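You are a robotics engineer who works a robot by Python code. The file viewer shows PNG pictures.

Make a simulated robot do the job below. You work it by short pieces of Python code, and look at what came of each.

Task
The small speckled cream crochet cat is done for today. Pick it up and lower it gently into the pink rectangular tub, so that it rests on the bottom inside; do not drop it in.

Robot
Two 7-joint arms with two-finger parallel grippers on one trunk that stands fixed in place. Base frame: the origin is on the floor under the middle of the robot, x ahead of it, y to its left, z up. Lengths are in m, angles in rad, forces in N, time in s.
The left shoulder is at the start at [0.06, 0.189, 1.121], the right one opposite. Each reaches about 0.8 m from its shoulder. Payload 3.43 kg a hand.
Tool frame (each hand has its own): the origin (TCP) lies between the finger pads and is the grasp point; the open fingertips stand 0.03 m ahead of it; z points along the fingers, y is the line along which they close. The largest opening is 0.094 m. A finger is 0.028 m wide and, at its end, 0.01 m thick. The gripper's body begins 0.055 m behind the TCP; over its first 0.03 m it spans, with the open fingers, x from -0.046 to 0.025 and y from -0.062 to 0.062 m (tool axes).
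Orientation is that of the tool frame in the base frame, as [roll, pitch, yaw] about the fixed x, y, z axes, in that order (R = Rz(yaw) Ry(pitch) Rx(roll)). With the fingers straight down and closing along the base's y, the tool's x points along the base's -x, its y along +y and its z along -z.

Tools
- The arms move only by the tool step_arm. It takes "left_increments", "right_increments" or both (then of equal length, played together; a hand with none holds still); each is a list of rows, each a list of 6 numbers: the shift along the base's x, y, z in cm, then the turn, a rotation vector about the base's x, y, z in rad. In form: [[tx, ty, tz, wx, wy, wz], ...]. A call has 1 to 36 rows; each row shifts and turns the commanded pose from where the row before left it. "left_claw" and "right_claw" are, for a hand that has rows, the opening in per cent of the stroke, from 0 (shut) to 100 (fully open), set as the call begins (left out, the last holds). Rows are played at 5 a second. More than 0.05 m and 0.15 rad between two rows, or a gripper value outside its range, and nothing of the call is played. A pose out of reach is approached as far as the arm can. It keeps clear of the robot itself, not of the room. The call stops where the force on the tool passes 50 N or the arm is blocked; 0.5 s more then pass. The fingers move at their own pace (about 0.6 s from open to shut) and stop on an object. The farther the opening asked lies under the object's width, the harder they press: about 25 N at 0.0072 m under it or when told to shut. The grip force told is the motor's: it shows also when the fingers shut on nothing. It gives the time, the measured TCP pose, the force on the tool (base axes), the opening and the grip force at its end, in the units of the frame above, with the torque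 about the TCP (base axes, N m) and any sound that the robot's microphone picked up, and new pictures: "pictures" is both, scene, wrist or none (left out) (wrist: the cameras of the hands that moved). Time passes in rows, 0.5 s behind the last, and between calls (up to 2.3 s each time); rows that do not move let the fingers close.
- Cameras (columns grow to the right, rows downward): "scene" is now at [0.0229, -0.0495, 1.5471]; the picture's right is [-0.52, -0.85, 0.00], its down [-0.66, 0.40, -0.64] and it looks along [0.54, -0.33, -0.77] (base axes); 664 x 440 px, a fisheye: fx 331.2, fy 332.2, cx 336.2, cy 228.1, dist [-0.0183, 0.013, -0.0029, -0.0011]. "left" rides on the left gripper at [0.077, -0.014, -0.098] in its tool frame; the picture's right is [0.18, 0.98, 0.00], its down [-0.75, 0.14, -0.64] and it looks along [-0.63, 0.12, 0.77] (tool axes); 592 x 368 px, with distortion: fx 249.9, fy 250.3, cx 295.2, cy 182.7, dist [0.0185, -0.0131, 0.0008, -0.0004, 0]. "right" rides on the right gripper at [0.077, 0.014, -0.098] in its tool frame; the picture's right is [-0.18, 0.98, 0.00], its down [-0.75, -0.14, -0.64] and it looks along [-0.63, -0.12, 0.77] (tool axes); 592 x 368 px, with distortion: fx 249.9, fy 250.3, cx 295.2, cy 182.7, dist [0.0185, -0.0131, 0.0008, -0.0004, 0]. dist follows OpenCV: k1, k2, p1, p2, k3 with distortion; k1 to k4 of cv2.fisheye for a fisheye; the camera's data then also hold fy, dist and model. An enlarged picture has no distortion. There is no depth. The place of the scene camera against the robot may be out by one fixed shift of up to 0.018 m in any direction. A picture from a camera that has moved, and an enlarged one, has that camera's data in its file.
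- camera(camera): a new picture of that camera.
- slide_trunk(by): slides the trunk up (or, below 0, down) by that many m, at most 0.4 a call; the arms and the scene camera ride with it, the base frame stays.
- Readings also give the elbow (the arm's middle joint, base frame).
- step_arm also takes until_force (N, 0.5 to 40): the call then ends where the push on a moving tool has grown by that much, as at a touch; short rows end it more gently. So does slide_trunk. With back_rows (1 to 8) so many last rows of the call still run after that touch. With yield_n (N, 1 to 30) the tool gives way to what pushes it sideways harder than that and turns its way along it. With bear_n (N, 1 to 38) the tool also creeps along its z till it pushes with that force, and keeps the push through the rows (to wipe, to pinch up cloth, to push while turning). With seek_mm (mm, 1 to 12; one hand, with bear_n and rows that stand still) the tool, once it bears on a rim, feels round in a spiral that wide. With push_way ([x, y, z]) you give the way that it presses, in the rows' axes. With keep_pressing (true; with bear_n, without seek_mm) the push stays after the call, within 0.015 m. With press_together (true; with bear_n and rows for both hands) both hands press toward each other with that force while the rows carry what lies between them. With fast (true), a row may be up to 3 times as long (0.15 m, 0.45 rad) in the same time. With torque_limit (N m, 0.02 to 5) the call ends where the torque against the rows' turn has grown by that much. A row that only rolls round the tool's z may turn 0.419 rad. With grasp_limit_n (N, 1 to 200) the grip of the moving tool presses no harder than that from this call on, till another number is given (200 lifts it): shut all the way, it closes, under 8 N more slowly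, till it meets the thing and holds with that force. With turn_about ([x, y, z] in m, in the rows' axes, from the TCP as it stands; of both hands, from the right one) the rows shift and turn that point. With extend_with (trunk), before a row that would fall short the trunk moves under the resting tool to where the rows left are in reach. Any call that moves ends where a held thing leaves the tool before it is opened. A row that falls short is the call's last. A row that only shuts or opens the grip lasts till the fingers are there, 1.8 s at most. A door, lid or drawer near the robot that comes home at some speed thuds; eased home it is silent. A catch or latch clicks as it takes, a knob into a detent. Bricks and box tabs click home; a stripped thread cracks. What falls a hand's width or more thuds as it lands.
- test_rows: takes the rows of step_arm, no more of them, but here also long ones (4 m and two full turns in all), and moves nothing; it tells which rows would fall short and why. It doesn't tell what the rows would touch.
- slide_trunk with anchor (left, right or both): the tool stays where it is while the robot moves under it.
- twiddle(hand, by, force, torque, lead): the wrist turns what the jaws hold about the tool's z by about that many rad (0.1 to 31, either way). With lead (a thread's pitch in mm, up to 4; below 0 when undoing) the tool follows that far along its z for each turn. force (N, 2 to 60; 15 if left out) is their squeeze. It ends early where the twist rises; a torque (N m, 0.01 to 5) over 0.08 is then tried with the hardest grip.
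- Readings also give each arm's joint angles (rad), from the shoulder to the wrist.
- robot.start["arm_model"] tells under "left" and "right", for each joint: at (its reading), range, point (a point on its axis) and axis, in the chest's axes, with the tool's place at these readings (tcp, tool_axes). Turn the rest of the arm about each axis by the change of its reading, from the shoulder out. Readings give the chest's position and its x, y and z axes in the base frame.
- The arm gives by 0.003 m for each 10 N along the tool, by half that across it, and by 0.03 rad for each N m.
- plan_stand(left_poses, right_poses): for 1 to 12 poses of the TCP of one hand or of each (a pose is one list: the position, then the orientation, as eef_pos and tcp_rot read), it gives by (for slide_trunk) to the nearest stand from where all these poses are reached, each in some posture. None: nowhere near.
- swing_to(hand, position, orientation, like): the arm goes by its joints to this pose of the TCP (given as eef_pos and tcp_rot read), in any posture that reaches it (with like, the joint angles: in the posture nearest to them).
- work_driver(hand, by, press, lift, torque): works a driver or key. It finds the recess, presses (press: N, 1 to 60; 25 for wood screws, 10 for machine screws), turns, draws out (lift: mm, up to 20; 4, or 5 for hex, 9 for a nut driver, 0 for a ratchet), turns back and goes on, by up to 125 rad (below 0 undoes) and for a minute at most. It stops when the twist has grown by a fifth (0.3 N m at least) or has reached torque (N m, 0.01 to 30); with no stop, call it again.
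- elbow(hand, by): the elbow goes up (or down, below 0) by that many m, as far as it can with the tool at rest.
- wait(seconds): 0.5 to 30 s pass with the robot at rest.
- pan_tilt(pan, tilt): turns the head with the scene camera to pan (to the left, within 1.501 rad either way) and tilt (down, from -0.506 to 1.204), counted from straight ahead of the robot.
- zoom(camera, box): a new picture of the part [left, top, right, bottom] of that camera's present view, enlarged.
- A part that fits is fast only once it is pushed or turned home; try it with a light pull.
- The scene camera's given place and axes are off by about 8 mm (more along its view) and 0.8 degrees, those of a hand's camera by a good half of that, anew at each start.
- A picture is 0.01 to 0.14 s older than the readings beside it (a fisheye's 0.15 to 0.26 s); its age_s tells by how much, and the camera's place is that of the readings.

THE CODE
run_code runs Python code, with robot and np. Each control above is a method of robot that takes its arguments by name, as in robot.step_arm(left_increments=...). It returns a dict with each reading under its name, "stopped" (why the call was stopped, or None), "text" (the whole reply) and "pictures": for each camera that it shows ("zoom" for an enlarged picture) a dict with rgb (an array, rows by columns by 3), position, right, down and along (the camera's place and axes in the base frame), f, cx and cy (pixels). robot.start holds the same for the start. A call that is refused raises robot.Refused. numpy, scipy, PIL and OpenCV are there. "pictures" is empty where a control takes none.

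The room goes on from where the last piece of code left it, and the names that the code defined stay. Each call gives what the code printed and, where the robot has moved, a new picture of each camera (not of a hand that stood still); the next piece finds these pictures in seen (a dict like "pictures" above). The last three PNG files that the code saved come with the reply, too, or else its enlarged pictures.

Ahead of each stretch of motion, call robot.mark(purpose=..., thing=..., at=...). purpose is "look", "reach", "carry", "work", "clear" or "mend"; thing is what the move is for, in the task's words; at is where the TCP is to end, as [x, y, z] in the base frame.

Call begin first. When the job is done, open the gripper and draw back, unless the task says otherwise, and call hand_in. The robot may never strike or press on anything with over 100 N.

Request:
begin()

```text
The code runs in /workdir/runs/start0.
clock: 0.0
left_eef_pos: [0.4639, 0.1827, 1.0606]
left_tcp_rot: [-3.141, -0.002, -3.14]
left_ft_force: [-0.1, -0.2, 0.4]
left_torque: [0.01, 0.04, -0.01]
left_gripper_width: 0.0939
left_grasp_force: 0.1
left_joint angles: [-0.016, 0.354, 0.138, 1.688, 0.0, 0.96, 0.016]
left_elbow: [0.2227, 0.1851, 1.3945]
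right_eef_pos: [0.3811, -0.1635, 1.094]
right_tcp_rot: [3.141, -0.004, 3.141]
right_ft_force: [1.4, 0.5, -0.4]
right_torque: [0.0, 0.03, 0.03]
right_gripper_width: 0.0941
right_grasp_force: 0.0
right_joint angles: [-0.08, 0.051, 0.182, 1.95, 0.0, 0.96, 0.082]
right_elbow: [0.1381, -0.1819, 1.4279]
trunk travel left (down, up): [-0.693, 0.297]
chest position: [0.0011, 0.0006, 1.1207]
chest axes: [[1.0, -0.0002, -0.0013], [0.0002, 1.0, 0.0], [0.0013, 0.0, 1.0]]
head pan, tilt: [-0.55, 0.88]
at 0 s; pictures: scene, right, left
```

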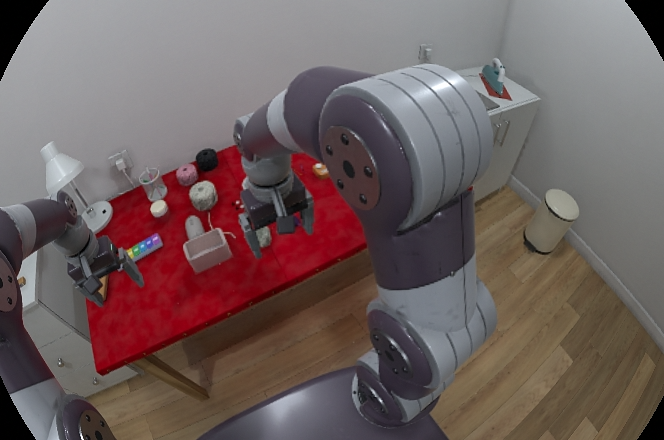

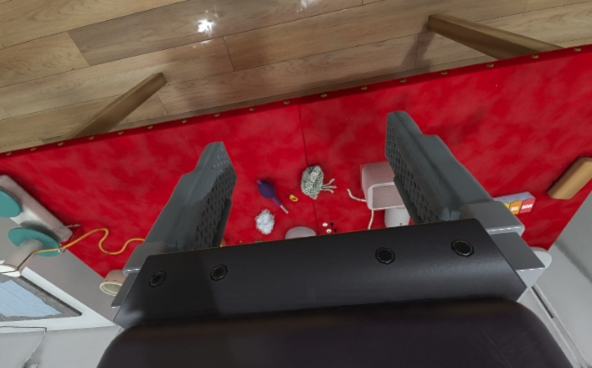

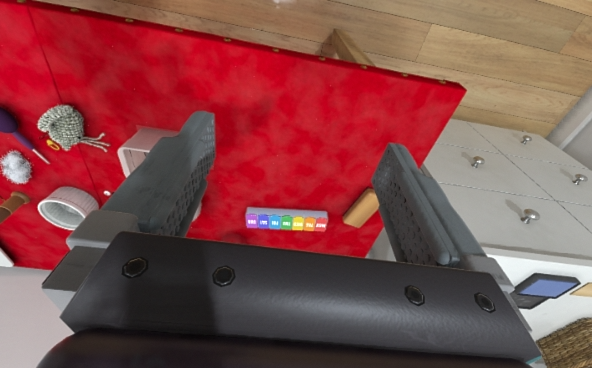

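```python
print(robot.start.keys())
for k,v in robot.start['pictures'].items():
    print(k,{a:b for a,b in v.items() if a!='rgb'})
zs=robot.zoom(camera='scene',box=[160,170,310,290])
zr=robot.zoom(camera='right',box=[270,135,430,255])
zl=robot.zoom(camera='left',box=[0,80,180,230])
print(zs['text'])
for z in (zs,zr,zl): print({a:b for a,b in z['pictures']['zoom'].items() if a!='rgb'})
```

```text
dict_keys(['stopped', 'text', 'clock', 'left_eef_pos', 'left_tcp_rot', 'left_ft_force', 'left_torque', 'left_gripper_width', 'left_grasp_force', 'left_joint angles', 'left_elbow', 'right_eef_pos', 'right_tcp_rot', 'right_ft_force', 'right_torque', 'right_gripper_width', 'right_grasp_force', 'right_joint angles', 'right_elbow', 'trunk travel left (down, up)', 'chest position', 'chest axes', 'head pan, tilt', 'pictures', 'arm_model'])
scene {'position': array([ 0.0229, -0.0495,  1.5471]), 'right': array([-5.230e-01, -8.523e-01,  7.000e-04]), 'down': array([-0.6578,  0.4031, -0.6362]), 'along': array([ 0.542 , -0.3332, -0.7715]), 'f': 331.2, 'cx': 336.2, 'cy': 228.1, 'fy': 332.2, 'dist': array([-0.0183,  0.013 , -0.0029, -0.0011]), 'model': 'fisheye', 'age_s': 0.217}
right {'position': array([ 0.3033, -0.1483,  1.1922]), 'right': array([ 0.1844,  0.9829, -0.0011]), 'down': array([ 0.7543, -0.1408,  0.6412]), 'along': array([ 0.6301, -0.119 , -0.7674]), 'f': 249.9, 'cx': 295.2, 'cy': 182.7, 'fy': 250.3, 'dist': array([ 0.0185, -0.0131,  0.0008, -0.0004,  0.    ]), 'model': 'radial', 'age_s': 0.031}
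left {'position': array([0.388 , 0.1683, 1.1602]), 'right': array([-0.1842,  0.9829,  0.001 ]), 'down': array([0.7548, 0.1408, 0.6407]), 'along': array([ 0.6296,  0.1188, -0.7678]), 'f': 249.9, 'cx': 295.2, 'cy': 182.7, 'fy': 250.3, 'dist': array([ 0.0185, -0.0131,  0.0008, -0.0004,  0.    ]), 'model': 'radial', 'age_s': 0.043}
3.85 times; it has an f, cx and cy of its own
{'position': array([ 0.0229, -0.0495,  1.5471]), 'right': array([-5.230e-01, -8.523e-01,  7.000e-04]), 'down': array([-0.6578,  0.4031, -0.6362]), 'along': array([ 0.542 , -0.3332, -0.7715]), 'f': 1274.6, 'cx': 764.6, 'cy': 323.6, 'age_s': 0.217}
{'position': array([ 0.3033, -0.1483,  1.1922]), 'right': array([ 0.1844,  0.9829, -0.0011]), 'down': array([ 0.7543, -0.1408,  0.6412]), 'along': array([ 0.6301, -0.119 , -0.7674]), 'f': 779.2, 'cx': 125.7, 'cy': 148.5, 'age_s': 0.031}
{'position': array([0.388 , 0.1683, 1.1602]), 'right': array([-0.1842,  0.9829,  0.001 ]), 'down': array([0.7548, 0.1408, 0.6407]), 'along': array([ 0.6296,  0.1188, -0.7678]), 'f': 621.1, 'cx': 759.1, 'cy': 256.3, 'age_s': 0.043}
at 0 s; pictures: 002_zoom.png, 003_zoom.png, 004_zoom.png
```

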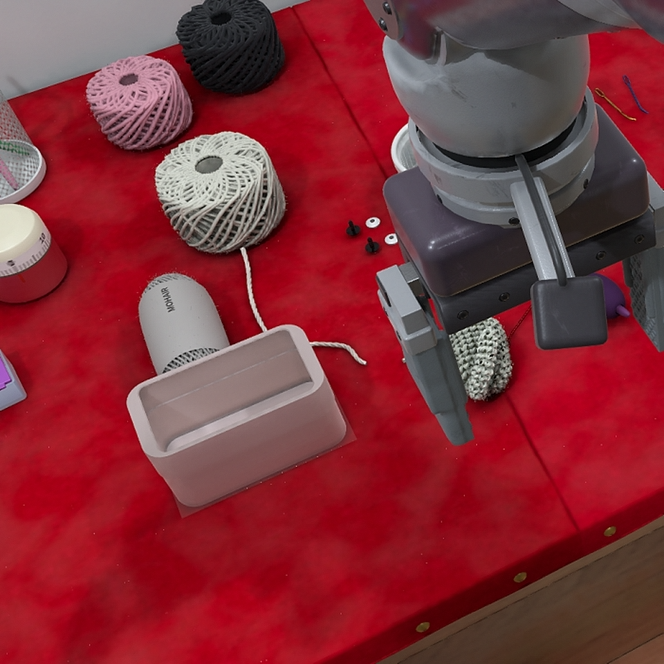

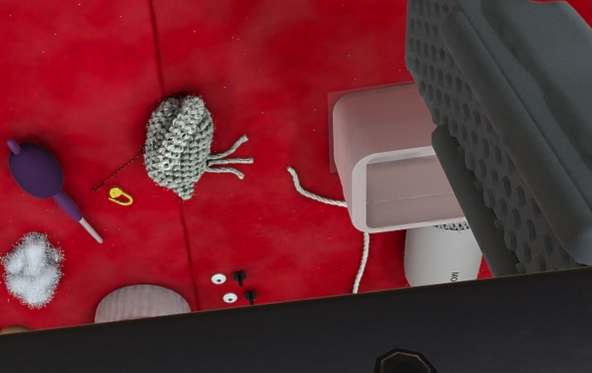

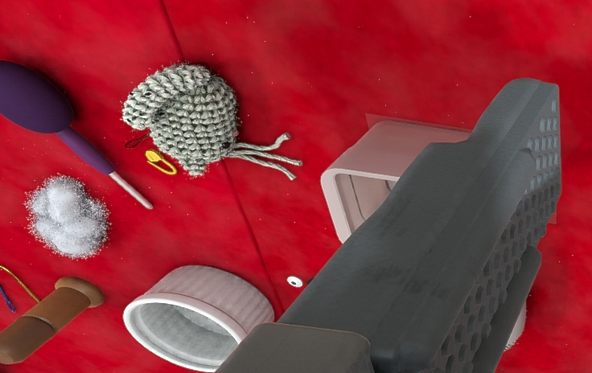

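```python
import cv2
from PIL import Image
def ray(p,u,v):
    if 'model' in p:
        K=np.array([[p['f'],0,p['cx']],[0,p['fy'],p['cy']],[0,0,1]])
        pt=np.array([[[u,v]]],float)
        if p['model']=='fisheye': q=cv2.fisheye.undistortPoints(pt,K,p['dist'])[0,0]
        else: q=cv2.undistortPoints(pt,K,p['dist'])[0,0]
    else:
        q=[(u-p['cx'])/p['f'],(v-p['cy'])/p['f']]
    d=p['along']+q[0]*p['right']+q[1]*p['down']
    return np.array(p['position']),d/np.linalg.norm(d)
def atz(p,u,v,z):
    o,d=ray(p,u,v); return o+d*(z-o[2])/d[2]
def tri(*obs):
    A=np.zeros((3,3));b=np.zeros(3);rs=[ray(*o) for o in obs]
    for o,d in rs:
        M=np.eye(3)-np.outer(d,d);A+=M;b+=M@o
    x=np.linalg.solve(A,b)
    return x.round(4),[round(float(np.linalg.norm(np.cross(x-o,d))),4) for o,d in rs]
def proj(p,X):
    X=np.atleast_2d(X)-p['position']
    c=np.stack([X@p['right'],X@p['down'],X@p['along']],1)
    if 'model' in p:
        K=np.array([[p['f'],0,p['cx']],[0,p['fy'],p['cy']],[0,0,1]])
        if p['model']=='fisheye': return cv2.fisheye.projectPoints(c[None],np.zeros(3),np.zeros(3),K,p['dist'])[0][0]
        return cv2.projectPoints(c,np.zeros(3),np.zeros(3),K,p['dist'])[0][:,0]
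    return np.stack([p['cx']+p['f']*c[:,0]/c[:,2],p['cy']+p['f']*c[:,1]/c[:,2]],1)
S,R,L=[z['pictures']['zoom'] for z in (zs,zr,zl)]
print('eye',tri((S,373,222),(R,230,298)))
print('eye2',tri((S,391,239),(R,218,279),(L,295,282)))
print('yarn end',tri((S,365,363),(R,290,168)))
print('yellow',tri((R,115,192),(L,152,156)))
print('hook tip',tri((R,101,241),(L,151,207)))
print('whisk',tri((R,246,138),(L,288,136)),tri((R,253,161),(L,302,163)),tri((R,243,177),(L,295,178)))
print('ear',tri((R,186,198),(L,196,175)))
z1=robot.zoom(camera='right',box=[290,158,350,202])
z2=robot.zoom(camera='left',box=[25,95,120,160])
z3=robot.zoom(camera='scene',box=[175,215,240,280])
```

```text
eye (array([ 0.8477, -0.1604,  0.7563]), [0.0033, 0.0033])
eye2 (array([ 0.8274, -0.1677,  0.7507]), [0.0024, 0.003, 0.0008])
yarn end (array([ 0.6908, -0.1013,  0.7725]), [0.0025, 0.0025])
yellow (array([ 0.7059, -0.2326,  0.7546]), [0.0015, 0.0015])
hook tip (array([ 0.7583, -0.2546,  0.7535]), [0.0014, 0.0014])
whisk (array([ 0.6705, -0.1288,  0.7539]), [0.0009, 0.0009]) (array([ 0.6937, -0.1256,  0.7535]), [0.0007, 0.0007]) (array([ 0.7086, -0.1344,  0.7536]), [0.0009, 0.0009])
ear (array([ 0.6922, -0.1775,  0.7861]), [0.0015, 0.0015])
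at 0 s; pictures: 005_zoom.png, 006_zoom.png, 007_zoom.png
```

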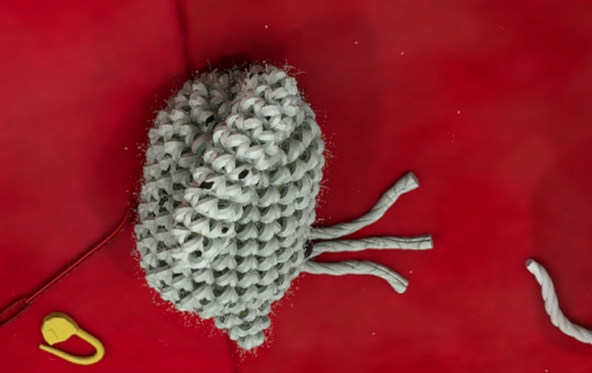

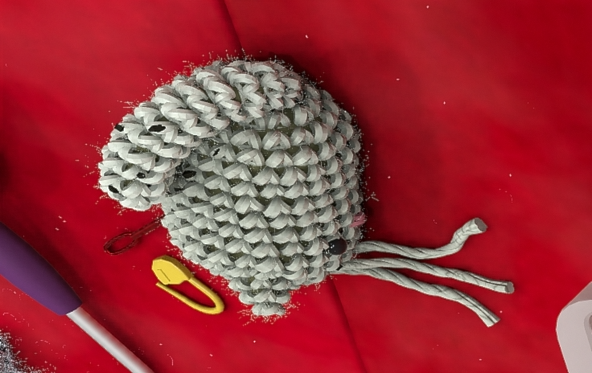

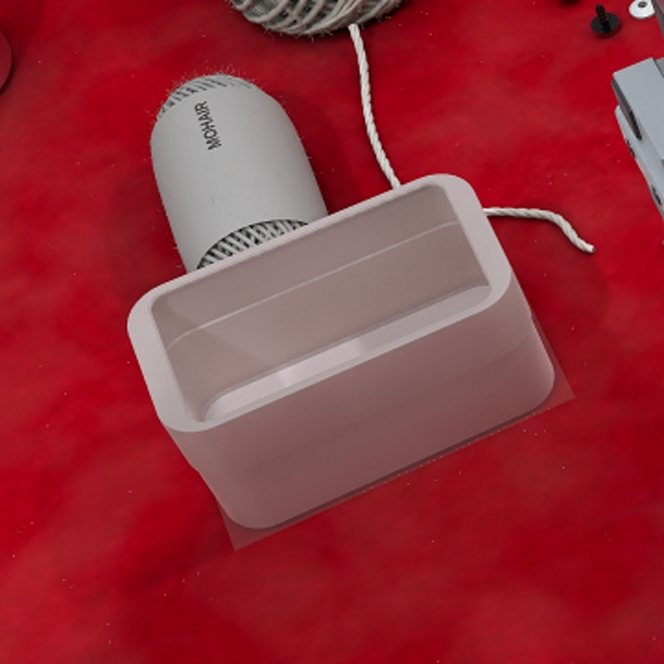

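```python
R1,L1,S1=[z['pictures']['zoom'] for z in (z1,z2,z3)]
print('whisk',tri((R1,413,181),(L1,478,226)),tri((R1,430,242),(L1,510,288)),tri((R1,402,287),(L1,494,320)))
print('ear',tri((R1,249,345),(L1,268,313)))
print('eye',tri((R1,308,250),(L1,337,247)))
print('spot1',tri((R1,243,174),(L1,156,129)),'spot2',tri((R1,207,185),(L1,118,127)))
print('spot3',tri((R1,225,230),(L1,113,189)))
for nm,uv in dict(a=(236,549),b=(574,397)).items(): print(nm,atz(S1,*uv,0.752))
print('R corner',atz(R,328,93,0.752),atz(R,330,170,0.752),'L',atz(L,365,113,0.752),atz(L,556,223,0.752))
print(tri((S1,574,397),(R,328,93),(L,365,113)))
z4=robot.zoom(camera='right',box=[345,150,425,220])
z5=robot.zoom(camera='left',box=[105,115,225,215])
z6=robot.zoom(camera='scene',box=[240,210,295,265])
```

```text
whisk (array([ 0.67  , -0.129 ,  0.7549]), [0.0011, 0.0011]) (array([ 0.6933, -0.1262,  0.7538]), [0.0011, 0.0011]) (array([ 0.708 , -0.1352,  0.7537]), [0.0007, 0.0007])
ear (array([ 0.6919, -0.1777,  0.786 ]), [0.0011, 0.0011])
eye (array([ 0.6719, -0.1588,  0.7744]), [0.0011, 0.0011])
spot1 (array([ 0.622 , -0.1705,  0.8014]), [0.0013, 0.0013]) spot2 (array([ 0.6227, -0.1792,  0.8024]), [0.0011, 0.0011])
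spot3 (array([ 0.6324, -0.1767,  0.8124]), [0.0039, 0.0039])
a [0.64592717 0.05792294 0.752     ]
b [ 0.64560654 -0.07219074  0.752     ]
R corner [ 0.64115215 -0.06916668  0.752     ] [ 0.71372178 -0.06916719  0.752     ] L [ 0.64297837 -0.07109591  0.752     ] [0.71831552 0.06139814 0.752     ]
(array([ 0.6418, -0.0705,  0.754 ]), [0.0024, 0.0021, 0.0005])
at 0 s; pictures: 008_zoom.png, 009_zoom.png, 010_zoom.png
```

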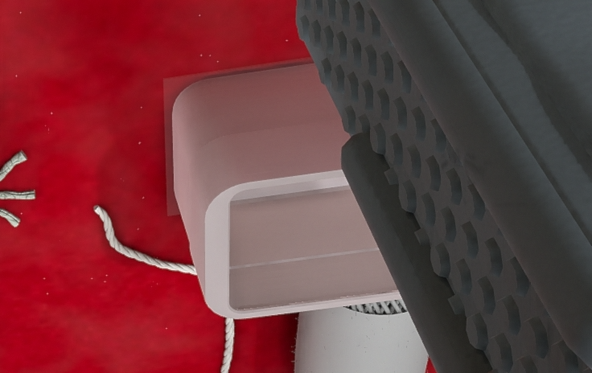

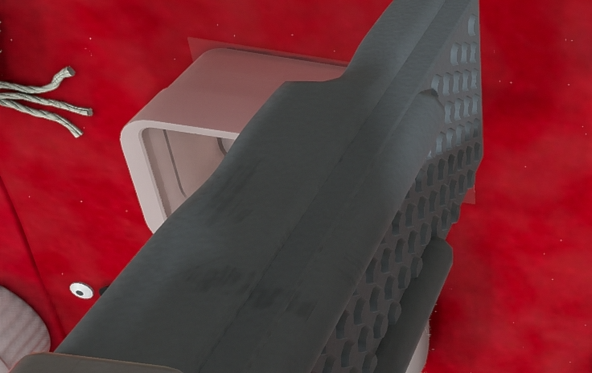

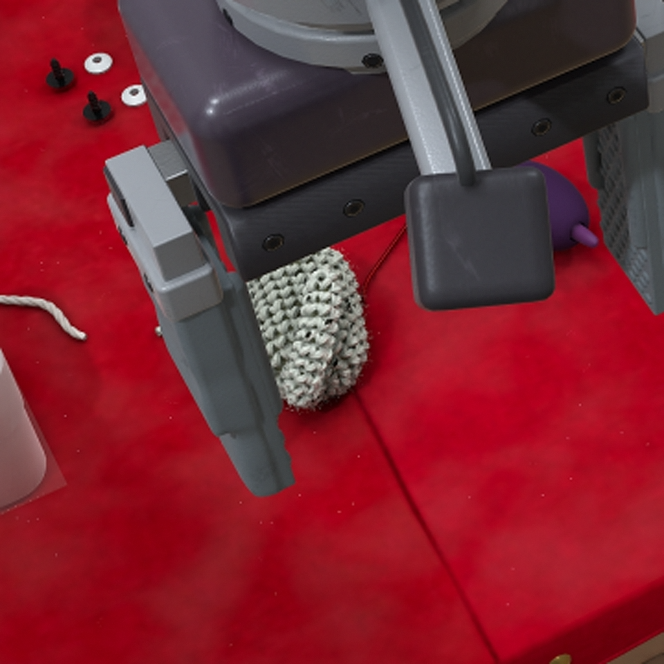

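```python
R2,L2,S2=[z['pictures']['zoom'] for z in (z4,z5,z6)]
for z in (0.81,0.82,0.825,0.83,0.835,0.84):
    print(z)
    print(' S near outer',atz(S1,340,368,z).round(4),'near inner',atz(S1,340,347,z).round(4),'far in',atz(S1,300,234,z).round(4),'far out',atz(S1,300,227,z).round(4))
    print(' S left out',atz(S1,143,375,z).round(4),'left in',atz(S1,170,362,z).round(4),'right in',atz(S1,467,240,z).round(4),'right out',atz(S1,493,230,z).round(4))
    print(' R near out',atz(R2,290,176,z).round(4),'near in',atz(R2,290,193,z).round(4),'far in',atz(R2,290,304,z).round(4),'far out',atz(R2,290,313,z).round(4),'r out',atz(R2,205,255,z).round(4),'r in',atz(R2,229,255,z).round(4))
    print(' L near out',atz(L2,190,126,z).round(4),'near in',atz(L2,190,133,z).round(4),'r out',atz(L2,132,180,z).round(4),'r in',atz(L2,152,175,z).round(4))
Image.fromarray(R2['rgb'][50:330,150:420]).resize((1080,1120),Image.LANCZOS).save('a.png')
Image.fromarray(L2['rgb'][20:260,100:360]).resize((1040,960),Image.LANCZOS).save('b.png')
Image.fromarray(S1['rgb'][150:570,110:590]).resize((1200,1050),Image.LANCZOS).save('c.png')
```

```text
0.81
 S near outer [ 0.6566 -0.0028  0.81  ] near inner [ 0.6658 -0.0055  0.81  ] far in [ 0.7254 -0.0083  0.81  ] far out [ 0.7288 -0.0092  0.81  ]
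 S left out [0.6907 0.0588 0.81  ] left in [0.6914 0.049  0.81  ] right in [ 0.6897 -0.0611  0.81  ] right out [ 0.6892 -0.071   0.81  ]
 R near out [ 0.6503 -0.0343  0.81  ] near in [ 0.6589 -0.034   0.81  ] far in [ 0.7197 -0.0317  0.81  ] far out [ 0.725  -0.0315  0.81  ] r out [ 0.6856 -0.0655  0.81  ] r in [ 0.6873 -0.0563  0.81  ]
 L near out [ 0.6517 -0.045   0.81  ] near in [ 0.6555 -0.0458  0.81  ] r out [ 0.6871 -0.0773  0.81  ] r in [ 0.6825 -0.0676  0.81  ]
0.82
 S near outer [ 0.648  -0.0034  0.82  ] near inner [ 0.6571 -0.0061  0.82  ] far in [ 0.7159 -0.0088  0.82  ] far out [ 0.7192 -0.0098  0.82  ]
 S left out [0.6816 0.0573 0.82  ] left in [0.6823 0.0476 0.82  ] right in [ 0.6806 -0.0609  0.82  ] right out [ 0.6802 -0.0707  0.82  ]
 R near out [ 0.6412 -0.0373  0.82  ] near in [ 0.6496 -0.037   0.82  ] far in [ 0.7088 -0.0347  0.82  ] far out [ 0.714  -0.0346  0.82  ] r out [ 0.6756 -0.0677  0.82  ] r in [ 0.6773 -0.0587  0.82  ]
 L near out [ 0.6442 -0.0389  0.82  ] near in [ 0.6479 -0.0397  0.82  ] r out [ 0.6786 -0.0702  0.82  ] r in [ 0.6741 -0.0609  0.82  ]
0.825
 S near outer [ 0.6437 -0.0037  0.825 ] near inner [ 0.6527 -0.0064  0.825 ] far in [ 0.7111 -0.0091  0.825 ] far out [ 0.7144 -0.01    0.825 ]
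 S left out [0.6771 0.0566 0.825 ] left in [0.6778 0.047  0.825 ] right in [ 0.6761 -0.0609  0.825 ] right out [ 0.6757 -0.0706  0.825 ]
 R near out [ 0.6367 -0.0388  0.825 ] near in [ 0.6449 -0.0385  0.825 ] far in [ 0.7033 -0.0363  0.825 ] far out [ 0.7084 -0.0361  0.825 ] r out [ 0.6706 -0.0688  0.825 ] r in [ 0.6723 -0.0599  0.825 ]
 L near out [ 0.6404 -0.0359  0.825 ] near in [ 0.644  -0.0366  0.825 ] r out [ 0.6743 -0.0667  0.825 ] r in [ 0.6699 -0.0575  0.825 ]
0.83
 S near outer [ 0.6394 -0.004   0.83  ] near inner [ 0.6483 -0.0067  0.83  ] far in [ 0.7064 -0.0094  0.83  ] far out [ 0.7096 -0.0103  0.83  ]
 S left out [0.6726 0.0558 0.83  ] left in [0.6733 0.0463 0.83  ] right in [ 0.6716 -0.0608  0.83  ] right out [ 0.6711 -0.0704  0.83  ]
 R near out [ 0.6321 -0.0403  0.83  ] near in [ 0.6403 -0.04    0.83  ] far in [ 0.6979 -0.0378  0.83  ] far out [ 0.7029 -0.0376  0.83  ] r out [ 0.6656 -0.0699  0.83  ] r in [ 0.6672 -0.0611  0.83  ]
 L near out [ 0.6366 -0.0328  0.83  ] near in [ 0.6402 -0.0336  0.83  ] r out [ 0.67   -0.0632  0.83  ] r in [ 0.6657 -0.0541  0.83  ]
0.835
 S near outer [ 0.6351 -0.0044  0.835 ] near inner [ 0.644 -0.007  0.835] far in [ 0.7016 -0.0097  0.835 ] far out [ 0.7049 -0.0106  0.835 ]
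 S left out [0.668  0.0551 0.835 ] left in [0.6687 0.0456 0.835 ] right in [ 0.6671 -0.0607  0.835 ] right out [ 0.6666 -0.0703  0.835 ]
 R near out [ 0.6276 -0.0418  0.835 ] near in [ 0.6356 -0.0415  0.835 ] far in [ 0.6924 -0.0393  0.835 ] far out [ 0.6974 -0.0391  0.835 ] r out [ 0.6606 -0.0709  0.835 ] r in [ 0.6622 -0.0623  0.835 ]
 L near out [ 0.6329 -0.0298  0.835 ] near in [ 0.6364 -0.0305  0.835 ] r out [ 0.6658 -0.0597  0.835 ] r in [ 0.6615 -0.0508  0.835 ]
0.84
 S near outer [ 0.6308 -0.0047  0.84  ] near inner [ 0.6396 -0.0073  0.84  ] far in [ 0.6968 -0.0099  0.84  ] far out [ 0.7001 -0.0109  0.84  ]
 S left out [0.6635 0.0544 0.84  ] left in [0.6642 0.045  0.84  ] right in [ 0.6626 -0.0606  0.84  ] right out [ 0.6621 -0.0702  0.84  ]
 R near out [ 0.6231 -0.0433  0.84  ] near in [ 0.631 -0.043  0.84 ] far in [ 0.687  -0.0409  0.84  ] far out [ 0.6919 -0.0407  0.84  ] r out [ 0.6556 -0.072   0.84  ] r in [ 0.6572 -0.0635  0.84  ]
 L near out [ 0.6291 -0.0268  0.84  ] near in [ 0.6326 -0.0275  0.84  ] r out [ 0.6615 -0.0562  0.84  ] r in [ 0.6573 -0.0474  0.84  ]
at 0 s; pictures: a.png, b.png, c.png
```

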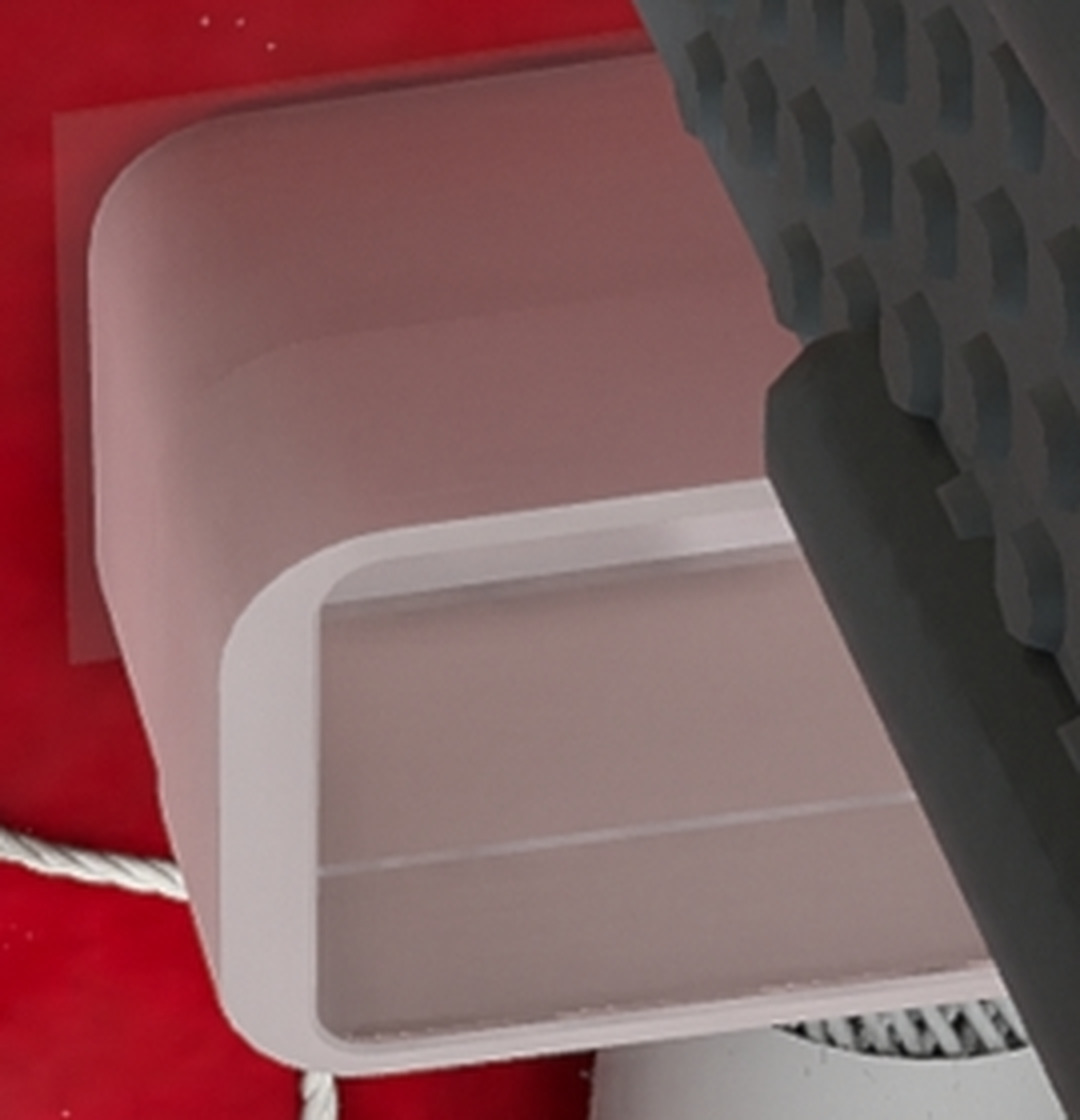

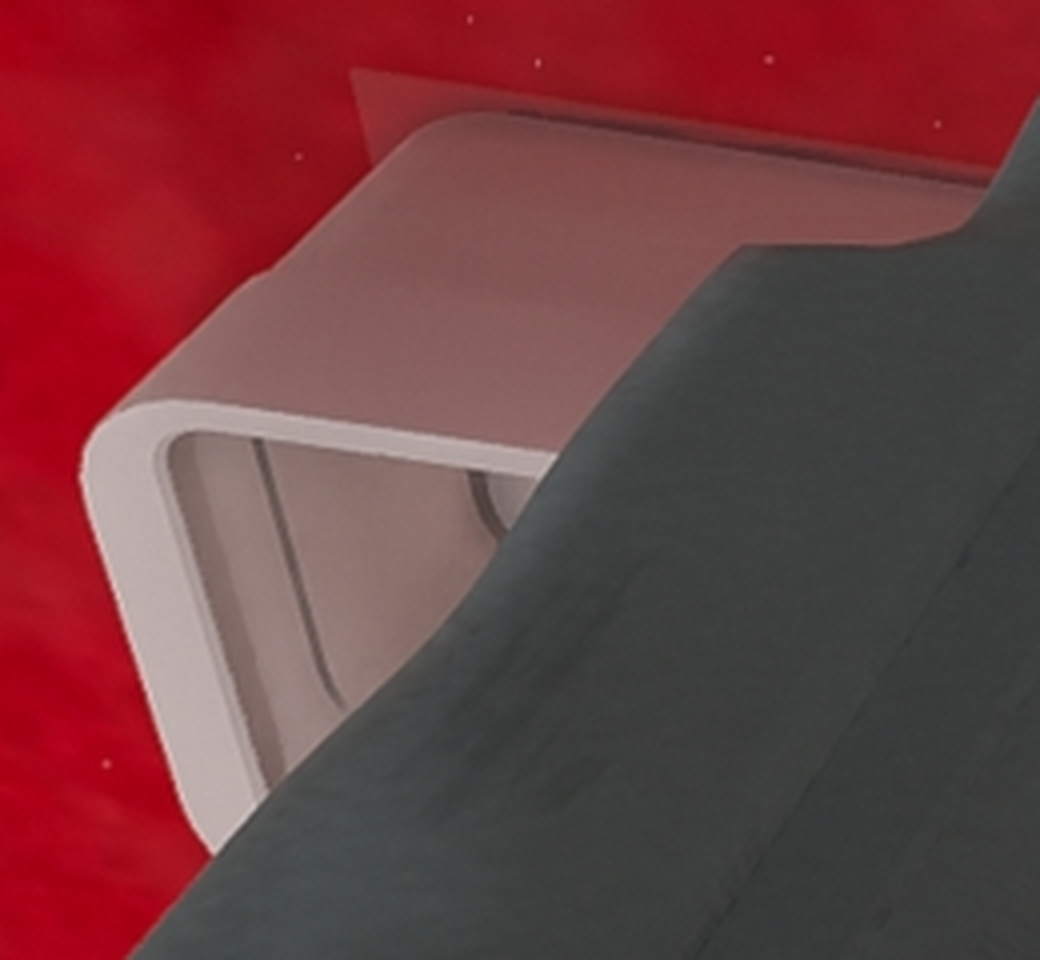

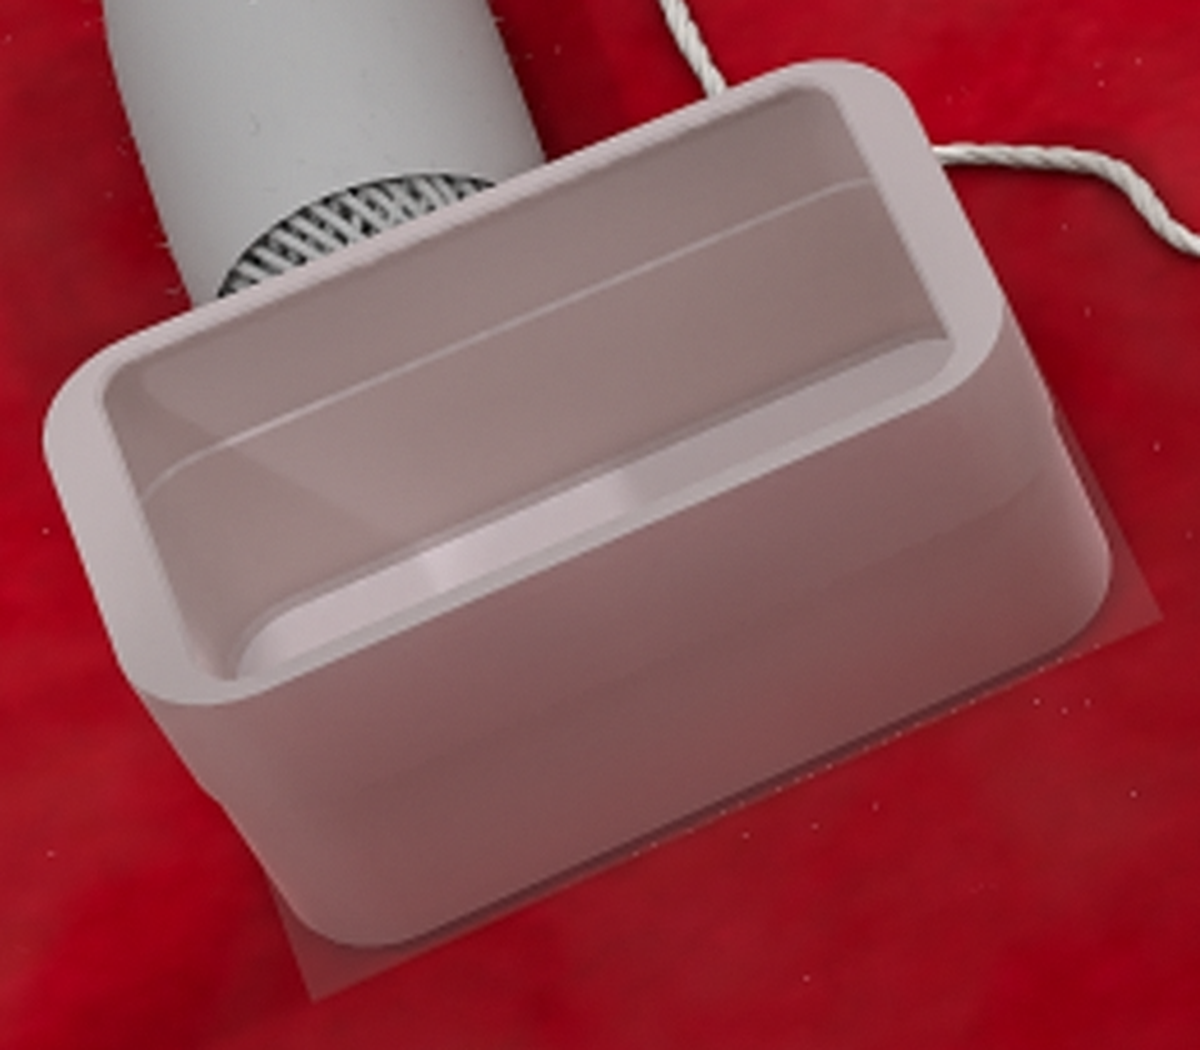

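```python
from scipy import ndimage as ndi
def catmask(p,seed,k=15):
    im=p['rgb'].astype(float)
    m=(im[...,1]>0.62*im[...,0])&(im[...,2]>0.5*im[...,0])
    m=ndi.binary_fill_holes(ndi.binary_closing(m,iterations=2))
    m=cv2.morphologyEx(m.astype(np.uint8),cv2.MORPH_OPEN,cv2.getStructuringElement(cv2.MORPH_ELLIPSE,(k,k)))
    lab,n=ndi.label(m); return lab==lab[seed[1],seed[0]]
mR=catmask(R1,(230,200),25); mL=catmask(L1,(250,180),25); mS=catmask(S2,(320,330),15)
gx,gy,gz=np.meshgrid(np.arange(0.58,0.73,0.001),np.arange(-0.24,-0.12,0.001),np.arange(0.752,0.84,0.001),indexing='ij')
P=np.stack([gx,gy,gz],-1).reshape(-1,3)
def inmask(p,m,P,off=(0,0,0)):
    uv=proj(p,P+np.array(off)).round().astype(int)
    ok=(uv[:,0]>=0)&(uv[:,0]<m.shape[1])&(uv[:,1]>=0)&(uv[:,1]<m.shape[0])
    r=np.zeros(len(P),bool); r[ok]=m[uv[ok,1],uv[ok,0]]; return r
V=(inmask(R1,mR,P)&inmask(L1,mL,P)&inmask(S2,mS,P,(0.004,-0.002,0))).reshape(gx.shape)
for k in range(0,gx.shape[2],5):
    s=V[:,:,k]
    if s.any(): print(round(gz[0,0,k],3),'x',gx[:,:,k][s].min().round(3),gx[:,:,k][s].max().round(3),'y',gy[:,:,k][s].min().round(3),gy[:,:,k][s].max().round(3))
Image.fromarray(R1['rgb'][40:370,100:370]).resize((945,1155),Image.LANCZOS).save('a.png')
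Image.fromarray(L1['rgb'][40:340,80:400]).resize((1120,1050),Image.LANCZOS).save('b.png')
Image.fromarray(S2['rgb'][230:430,220:400]).resize((900,1000),Image.LANCZOS).save('c.png')
```

```text
0.752 x 0.627 0.706 y -0.205 -0.158
0.757 x 0.624 0.703 y -0.204 -0.154
0.762 x 0.62 0.701 y -0.203 -0.15
0.767 x 0.617 0.698 y -0.203 -0.15
0.772 x 0.615 0.697 y -0.202 -0.15
0.777 x 0.612 0.696 y -0.202 -0.15
0.782 x 0.609 0.694 y -0.201 -0.15
0.787 x 0.608 0.69 y -0.2 -0.15
0.792 x 0.606 0.685 y -0.199 -0.15
0.797 x 0.605 0.679 y -0.198 -0.15
0.802 x 0.603 0.668 y -0.193 -0.15
0.807 x 0.603 0.663 y -0.188 -0.15
0.812 x 0.601 0.656 y -0.183 -0.15
0.817 x 0.601 0.646 y -0.177 -0.15
0.822 x 0.603 0.635 y -0.172 -0.15
0.827 x 0.605 0.632 y -0.167 -0.15
0.832 x 0.609 0.626 y -0.162 -0.15
0.837 x 0.61 0.619 y -0.157 -0.15
at 0 s; pictures: a.png, b.png, c.png
```

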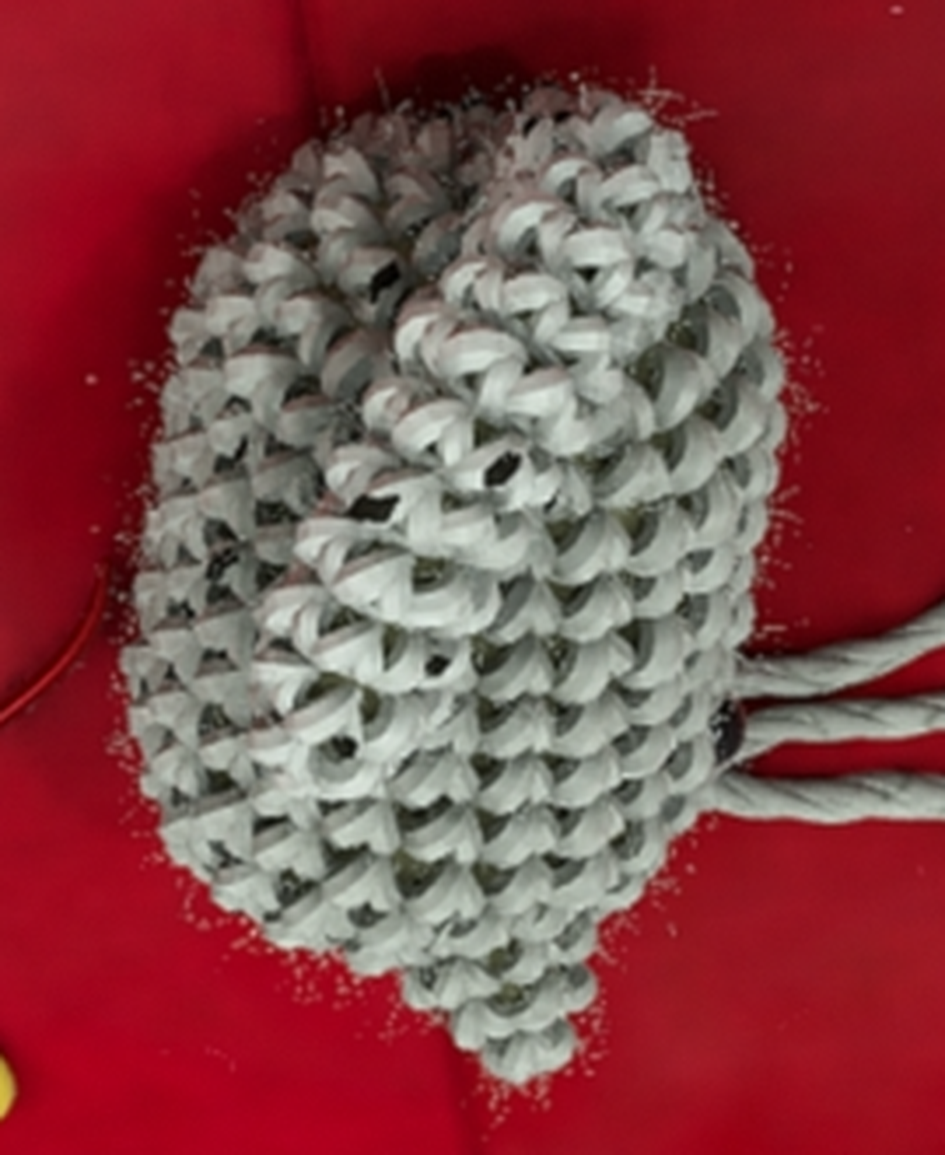

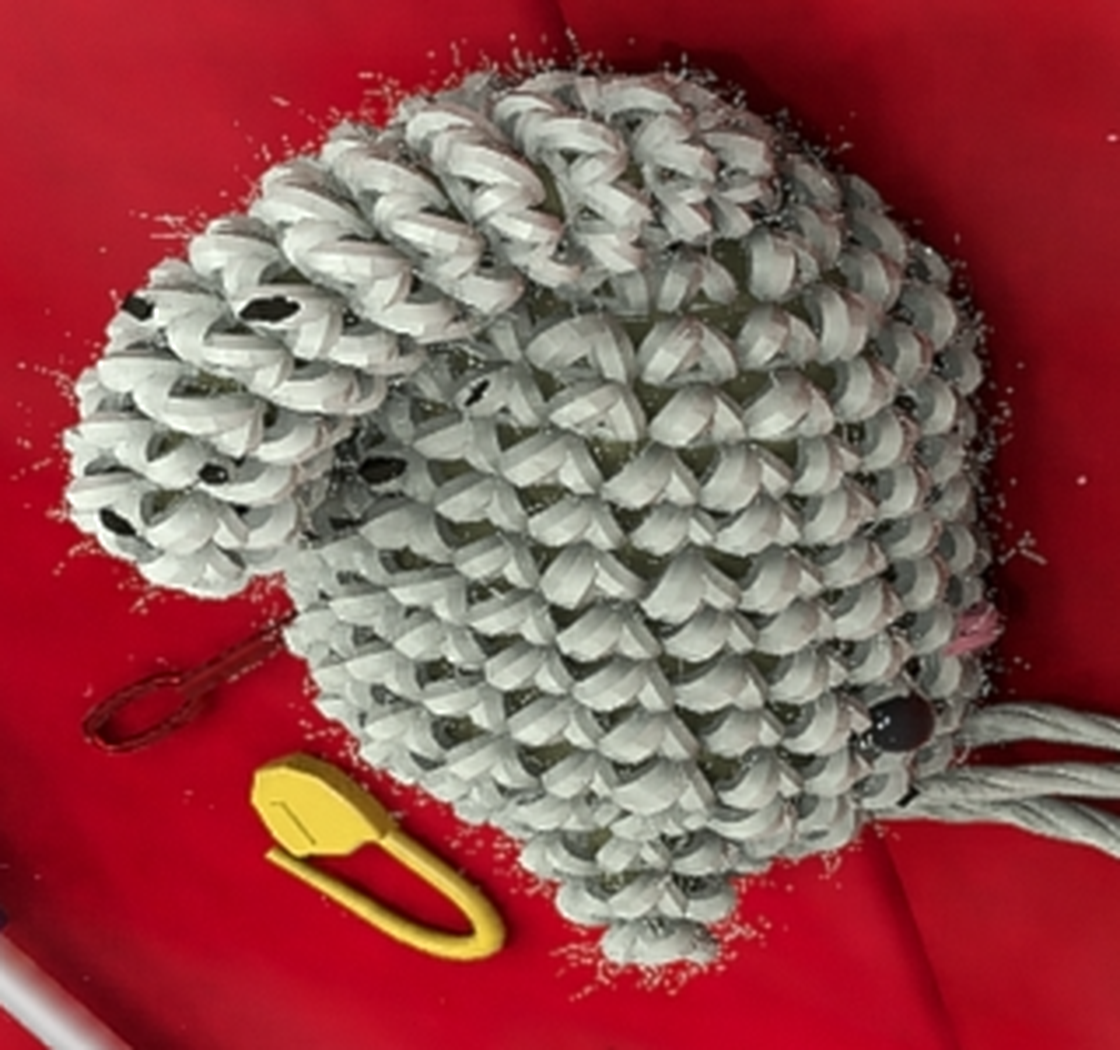

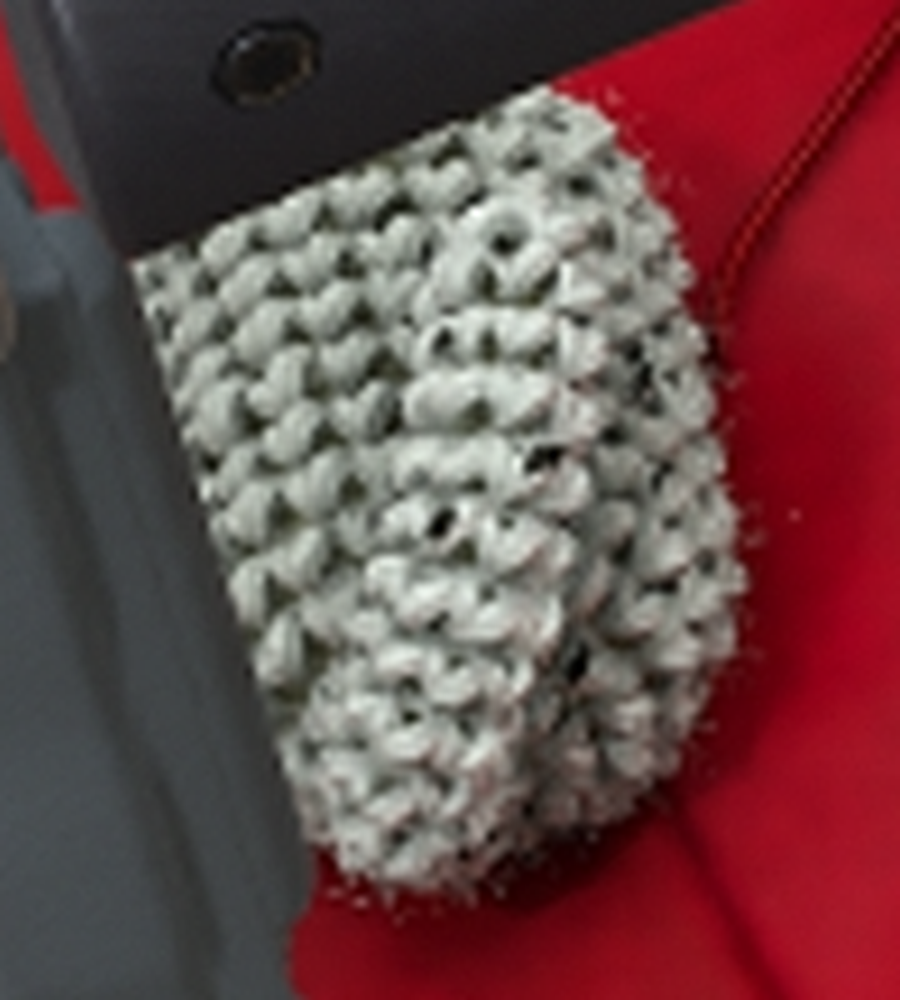

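```python
a=lambda u,v:(R1,100+u/3.5,40+v/3.5)
b=lambda u,v:(L1,80+u/3.5,40+v/3.5)
print('small spot',tri(a(436,663),b(213,472)))
print('tip spot',tri(a(345,748),b(117,522)))
print('hole',tri(a(428,575),b(198,388)))
print('base?',tri(a(680,335),b(730,265)))
from scipy.spatial.transform import Rotation as Rot
def Rdown(yaw): return Rot.from_euler('z',yaw)*Rot.from_euler('xyz',[np.pi,0,np.pi])
def pose(p,yaw): return list(p)+list(Rdown(yaw).as_euler('xyz'))
for y1,y2 in ((-0.5,1.07),(-0.5,-2.07),(1.57,0),(-1.57,0),(0,1.57)):
    print(y1,y2,robot.plan_stand(right_poses=[pose((0.63,-0.175,0.82),y1),pose((0.63,-0.175,0.92),y1),pose((0.678,-0.02,0.92),y2),pose((0.678,-0.02,0.82),y2)])['text'])
print(robot.test_rows(right_increments=[[24,-1,-17,0,0,-0.3],[1,0,-10,0,0,-0.2],[0,0,10,0,0,0],[4.8,15,0,0,0,1.57],[0,0,-10,0,0,0]])['text'])
print(robot.test_rows(right_increments=[[24,-1,-17,0,0,0],[3,0,-12,0,0,1.57],[0,0,10,0,0,0],[2.8,17,0,0,0,-1.57],[0,0,-10,0,0,0]])['text'])
print(robot.start['arm_model']['right'])
zf=robot.zoom(camera='scene',box=[55,215,155,315])
```

```text
small spot (array([ 0.6351, -0.1769,  0.8049]), [0.0012, 0.0012])
tip spot (array([ 0.6396, -0.184 ,  0.8071]), [0.0011, 0.0011])
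hole (array([ 0.6286, -0.1765,  0.8033]), [0.0012, 0.0012])
base? (array([ 0.6299, -0.1573,  0.776 ]), [0.001, 0.001])
-0.5 1.07 by: None
-0.5 -2.07 by: None
1.57 0 by: None
-1.57 0 by: None
0 1.57 by: None
right hand would fall short: row 1, 2, 3, 4, 5 (row 1: joint 6 at its end (1 is at the shoulder); short by 0.048 m and 0.052 rad; no clear posture reaches the last pose from here; it does with the tool turned by [0.14, -0.506, 0.0] rad about the base axes; with extend_with the robot looks for a place from which the rows are in reach)
right hand would fall short: row 1, 2, 3, 4, 5 (row 1: joint 6 at its end (1 is at the shoulder); short by 0.046 m and 0.0 rad; no clear posture reaches the last pose from here; with extend_with the robot looks for a place from which the rows are in reach)
{'at': [-0.08116, 0.05044, 0.18099, 1.94988, -0.00017, 0.95976, 0.08133], 'range': [[-2.25147, 2.25147], [-0.31416, 2.70526], [-0.45379, 1.65806], [0.03491, 2.56563], [-2.86234, 2.86234], [-2.00713, 0.95993], [-3.00197, 3.00197]], 'point': [[0.0586, -0.1889, -0.0995], [0.0585, -0.1889, 0.0005], [0.0663, -0.1882, 0.159], [0.136, -0.1825, 0.3057], [0.2266, -0.1752, 0.2846], [0.3769, -0.163, 0.1794], [0.377, -0.163, 0.1094]], 'axis': [[0.0013, 0.0, -1.0], [-0.081, 0.9967, -0.0001], [-0.081, 0.9967, -0.0001], [-0.081, 0.9967, -0.0001], [0.8174, 0.0664, -0.5723], [-0.0811, 0.9967, -0.0002], [0.0018, 0.0, -1.0]], 'slides': [False, False, False, False, False, False, False], 'tcp': [0.3773, -0.163, -0.0256], 'tool_axes': [[-1.0, 0.0001, -0.0018], [0.0001, 1.0, 0.0], [0.0018, 0.0, -1.0]]}
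at 0 s; pictures: scene, 018_zoom.png
```

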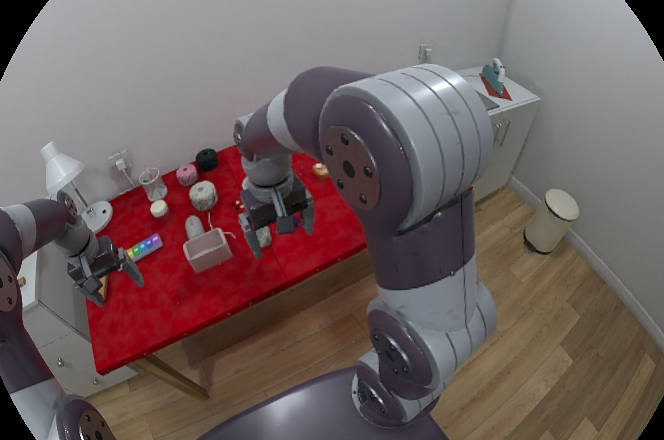

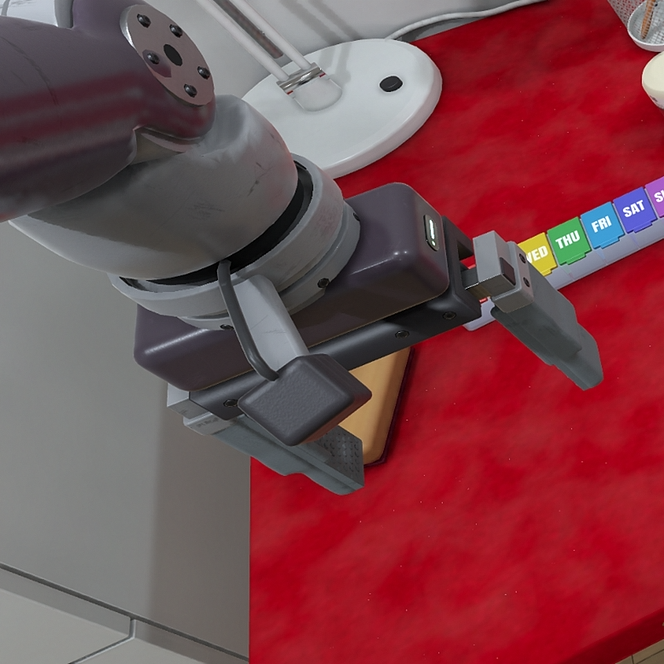

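```python
from scipy.optimize import minimize, least_squares
AM=robot.start['arm_model']; chest0=np.array(robot.start['chest position'])
def fk(q,hand='right',dz=0,allp=False):
    m=AM[hand]; T=np.eye(4); pts=[]
    for i in range(7):
        ax=np.array(m['axis'][i]);ax/=np.linalg.norm(ax);p=np.array(m['point'][i])
        pts.append((T@np.r_[p,1])[:3]+chest0+[0,0,dz])
        Rm=cv2.Rodrigues(ax*(q[i]-m['at'][i]))[0]
        A=np.eye(4);A[:3,:3]=Rm;A[:3,3]=p-Rm@p;T=T@A
    pos=(T@np.r_[m['tcp'],1])[:3]+chest0+[0,0,dz]
    Rt=T[:3,:3]@np.array(m['tool_axes']).T
    return (pos,Rt,np.array(pts)) if allp else (pos,Rt)
def minlean(p,hand,dz):
    m=AM[hand]
    r=minimize(lambda q:fk(q,hand,dz)[1][2,2],np.array(m['at'])-[0,0,0,0,0,0.05,0],bounds=m['range'],constraints={'type':'eq','fun':lambda q:fk(q,hand,dz)[0]-p},method='SLSQP',options={'ftol':1e-9,'maxiter':200})
    return round(float(np.degrees(np.arccos(np.clip(-r.fun,-1,1)))),1),r.success,r.x.round(2)
for p in ((0.63,-0.175,0.82),(0.67,-0.02,0.82),(0.67,-0.02,0.79),(0.66,-0.02,0.90)):
    for dz in (0.1,0,-0.1,-0.2,-0.3,-0.4):
        print(p,dz,minlean(np.array(p),'right',dz))
P0=robot.start['pictures']
print('table edge',atz(P0['right'],300,102,0.752),atz(P0['left'],250,45,0.752),atz(P0['left'],465,90,0.752))
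```

```text
(0.63, -0.175, 0.82) 0.1 (3.4, True, array([-0.02,  1.84, -0.21,  0.5 , -0.  ,  0.96,  0.08]))
(0.63, -0.175, 0.82) 0 (1.5, True, array([-0.02,  1.5 , -0.21,  0.87, -0.  ,  0.96,  0.08]))
(0.63, -0.175, 0.82) -0.1 (4.8, True, array([-0.02,  1.23, -0.21,  1.09, -0.  ,  0.96,  0.08]))
(0.63, -0.175, 0.82) -0.2 (11.4, True, array([-0.02,  0.99, -0.21,  1.21, -0.  ,  0.96,  0.08]))
(0.63, -0.175, 0.82) -0.3 (20.4, True, array([-0.02,  0.79, -0.21,  1.25, -0.  ,  0.96,  0.08]))
(0.63, -0.175, 0.82) -0.4 (31.2, True, array([-0.02,  0.64, -0.21,  1.21, -0.  ,  0.96,  0.08]))
(0.67, -0.02, 0.82) 0.1 (22.4, True, array([-0.27,  1.94, -0.21,  0.34,  0.  ,  0.69,  0.08]))
(0.67, -0.02, 0.82) 0 (13.9, True, array([-0.27,  1.69, -0.21,  0.47,  0.  ,  0.96,  0.08]))
(0.67, -0.02, 0.82) -0.1 (14.6, True, array([-0.27,  1.39, -0.21,  0.75,  0.  ,  0.96,  0.08]))
(0.67, -0.02, 0.82) -0.2 (19.7, True, array([-0.27,  1.16, -0.21,  0.9 ,  0.  ,  0.96,  0.08]))
(0.67, -0.02, 0.82) -0.3 (27.6, True, array([-0.27,  0.97, -0.21,  0.94,  0.  ,  0.96,  0.08]))
(0.67, -0.02, 0.82) -0.4 (37.6, True, array([-0.27,  0.84, -0.21,  0.9 ,  0.  ,  0.96,  0.08]))
(0.67, -0.02, 0.79) 0.1 (27.3, True, array([-0.27,  2.  , -0.21,  0.34,  0.  ,  0.53,  0.08]))
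(0.67, -0.02, 0.79) 0 (15.4, True, array([-0.27,  1.8 , -0.21,  0.34,  0.  ,  0.95,  0.08]))
(0.67, -0.02, 0.79) -0.1 (13.8, True, array([-0.27,  1.47, -0.21,  0.69,  0.  ,  0.96,  0.08]))
(0.67, -0.02, 0.79) -0.2 (17.9, True, array([-0.27,  1.22, -0.21,  0.87,  0.  ,  0.96,  0.08]))
(0.67, -0.02, 0.79) -0.3 (25.0, True, array([-0.27,  1.02, -0.21,  0.94,  0.  ,  0.96,  0.08]))
(0.67, -0.02, 0.79) -0.4 (34.4, True, array([-0.27,  0.88, -0.21,  0.92,  0.  ,  0.96,  0.08]))
(0.66, -0.02, 0.9) 0.1 (12.1, True, array([-0.27,  1.72, -0.21,  0.46,  0.  ,  0.96,  0.08]))
(0.66, -0.02, 0.9) 0 (12.3, True, array([-0.27,  1.41, -0.21,  0.77,  0.  ,  0.96,  0.08]))
(0.66, -0.02, 0.9) -0.1 (17.0, True, array([-0.27,  1.17, -0.21,  0.93,  0.  ,  0.96,  0.08]))
(0.66, -0.02, 0.9) -0.2 (24.6, True, array([-0.27,  0.98, -0.21,  0.99,  0.  ,  0.96,  0.08]))
(0.66, -0.02, 0.9) -0.3 (34.3, True, array([-0.27,  0.83, -0.21,  0.97,  0.  ,  0.96,  0.08]))
(0.66, -0.02, 0.9) -0.4 (45.9, True, array([-0.27,  0.74, -0.21,  0.85,  0.  ,  0.96,  0.08]))
table edge [ 0.47988252 -0.17304695  0.752     ] [0.47879891 0.11894101 0.752     ] [0.4801792  0.46584991 0.752     ]
at 0 s; pictures: none, as the robot has not moved
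```

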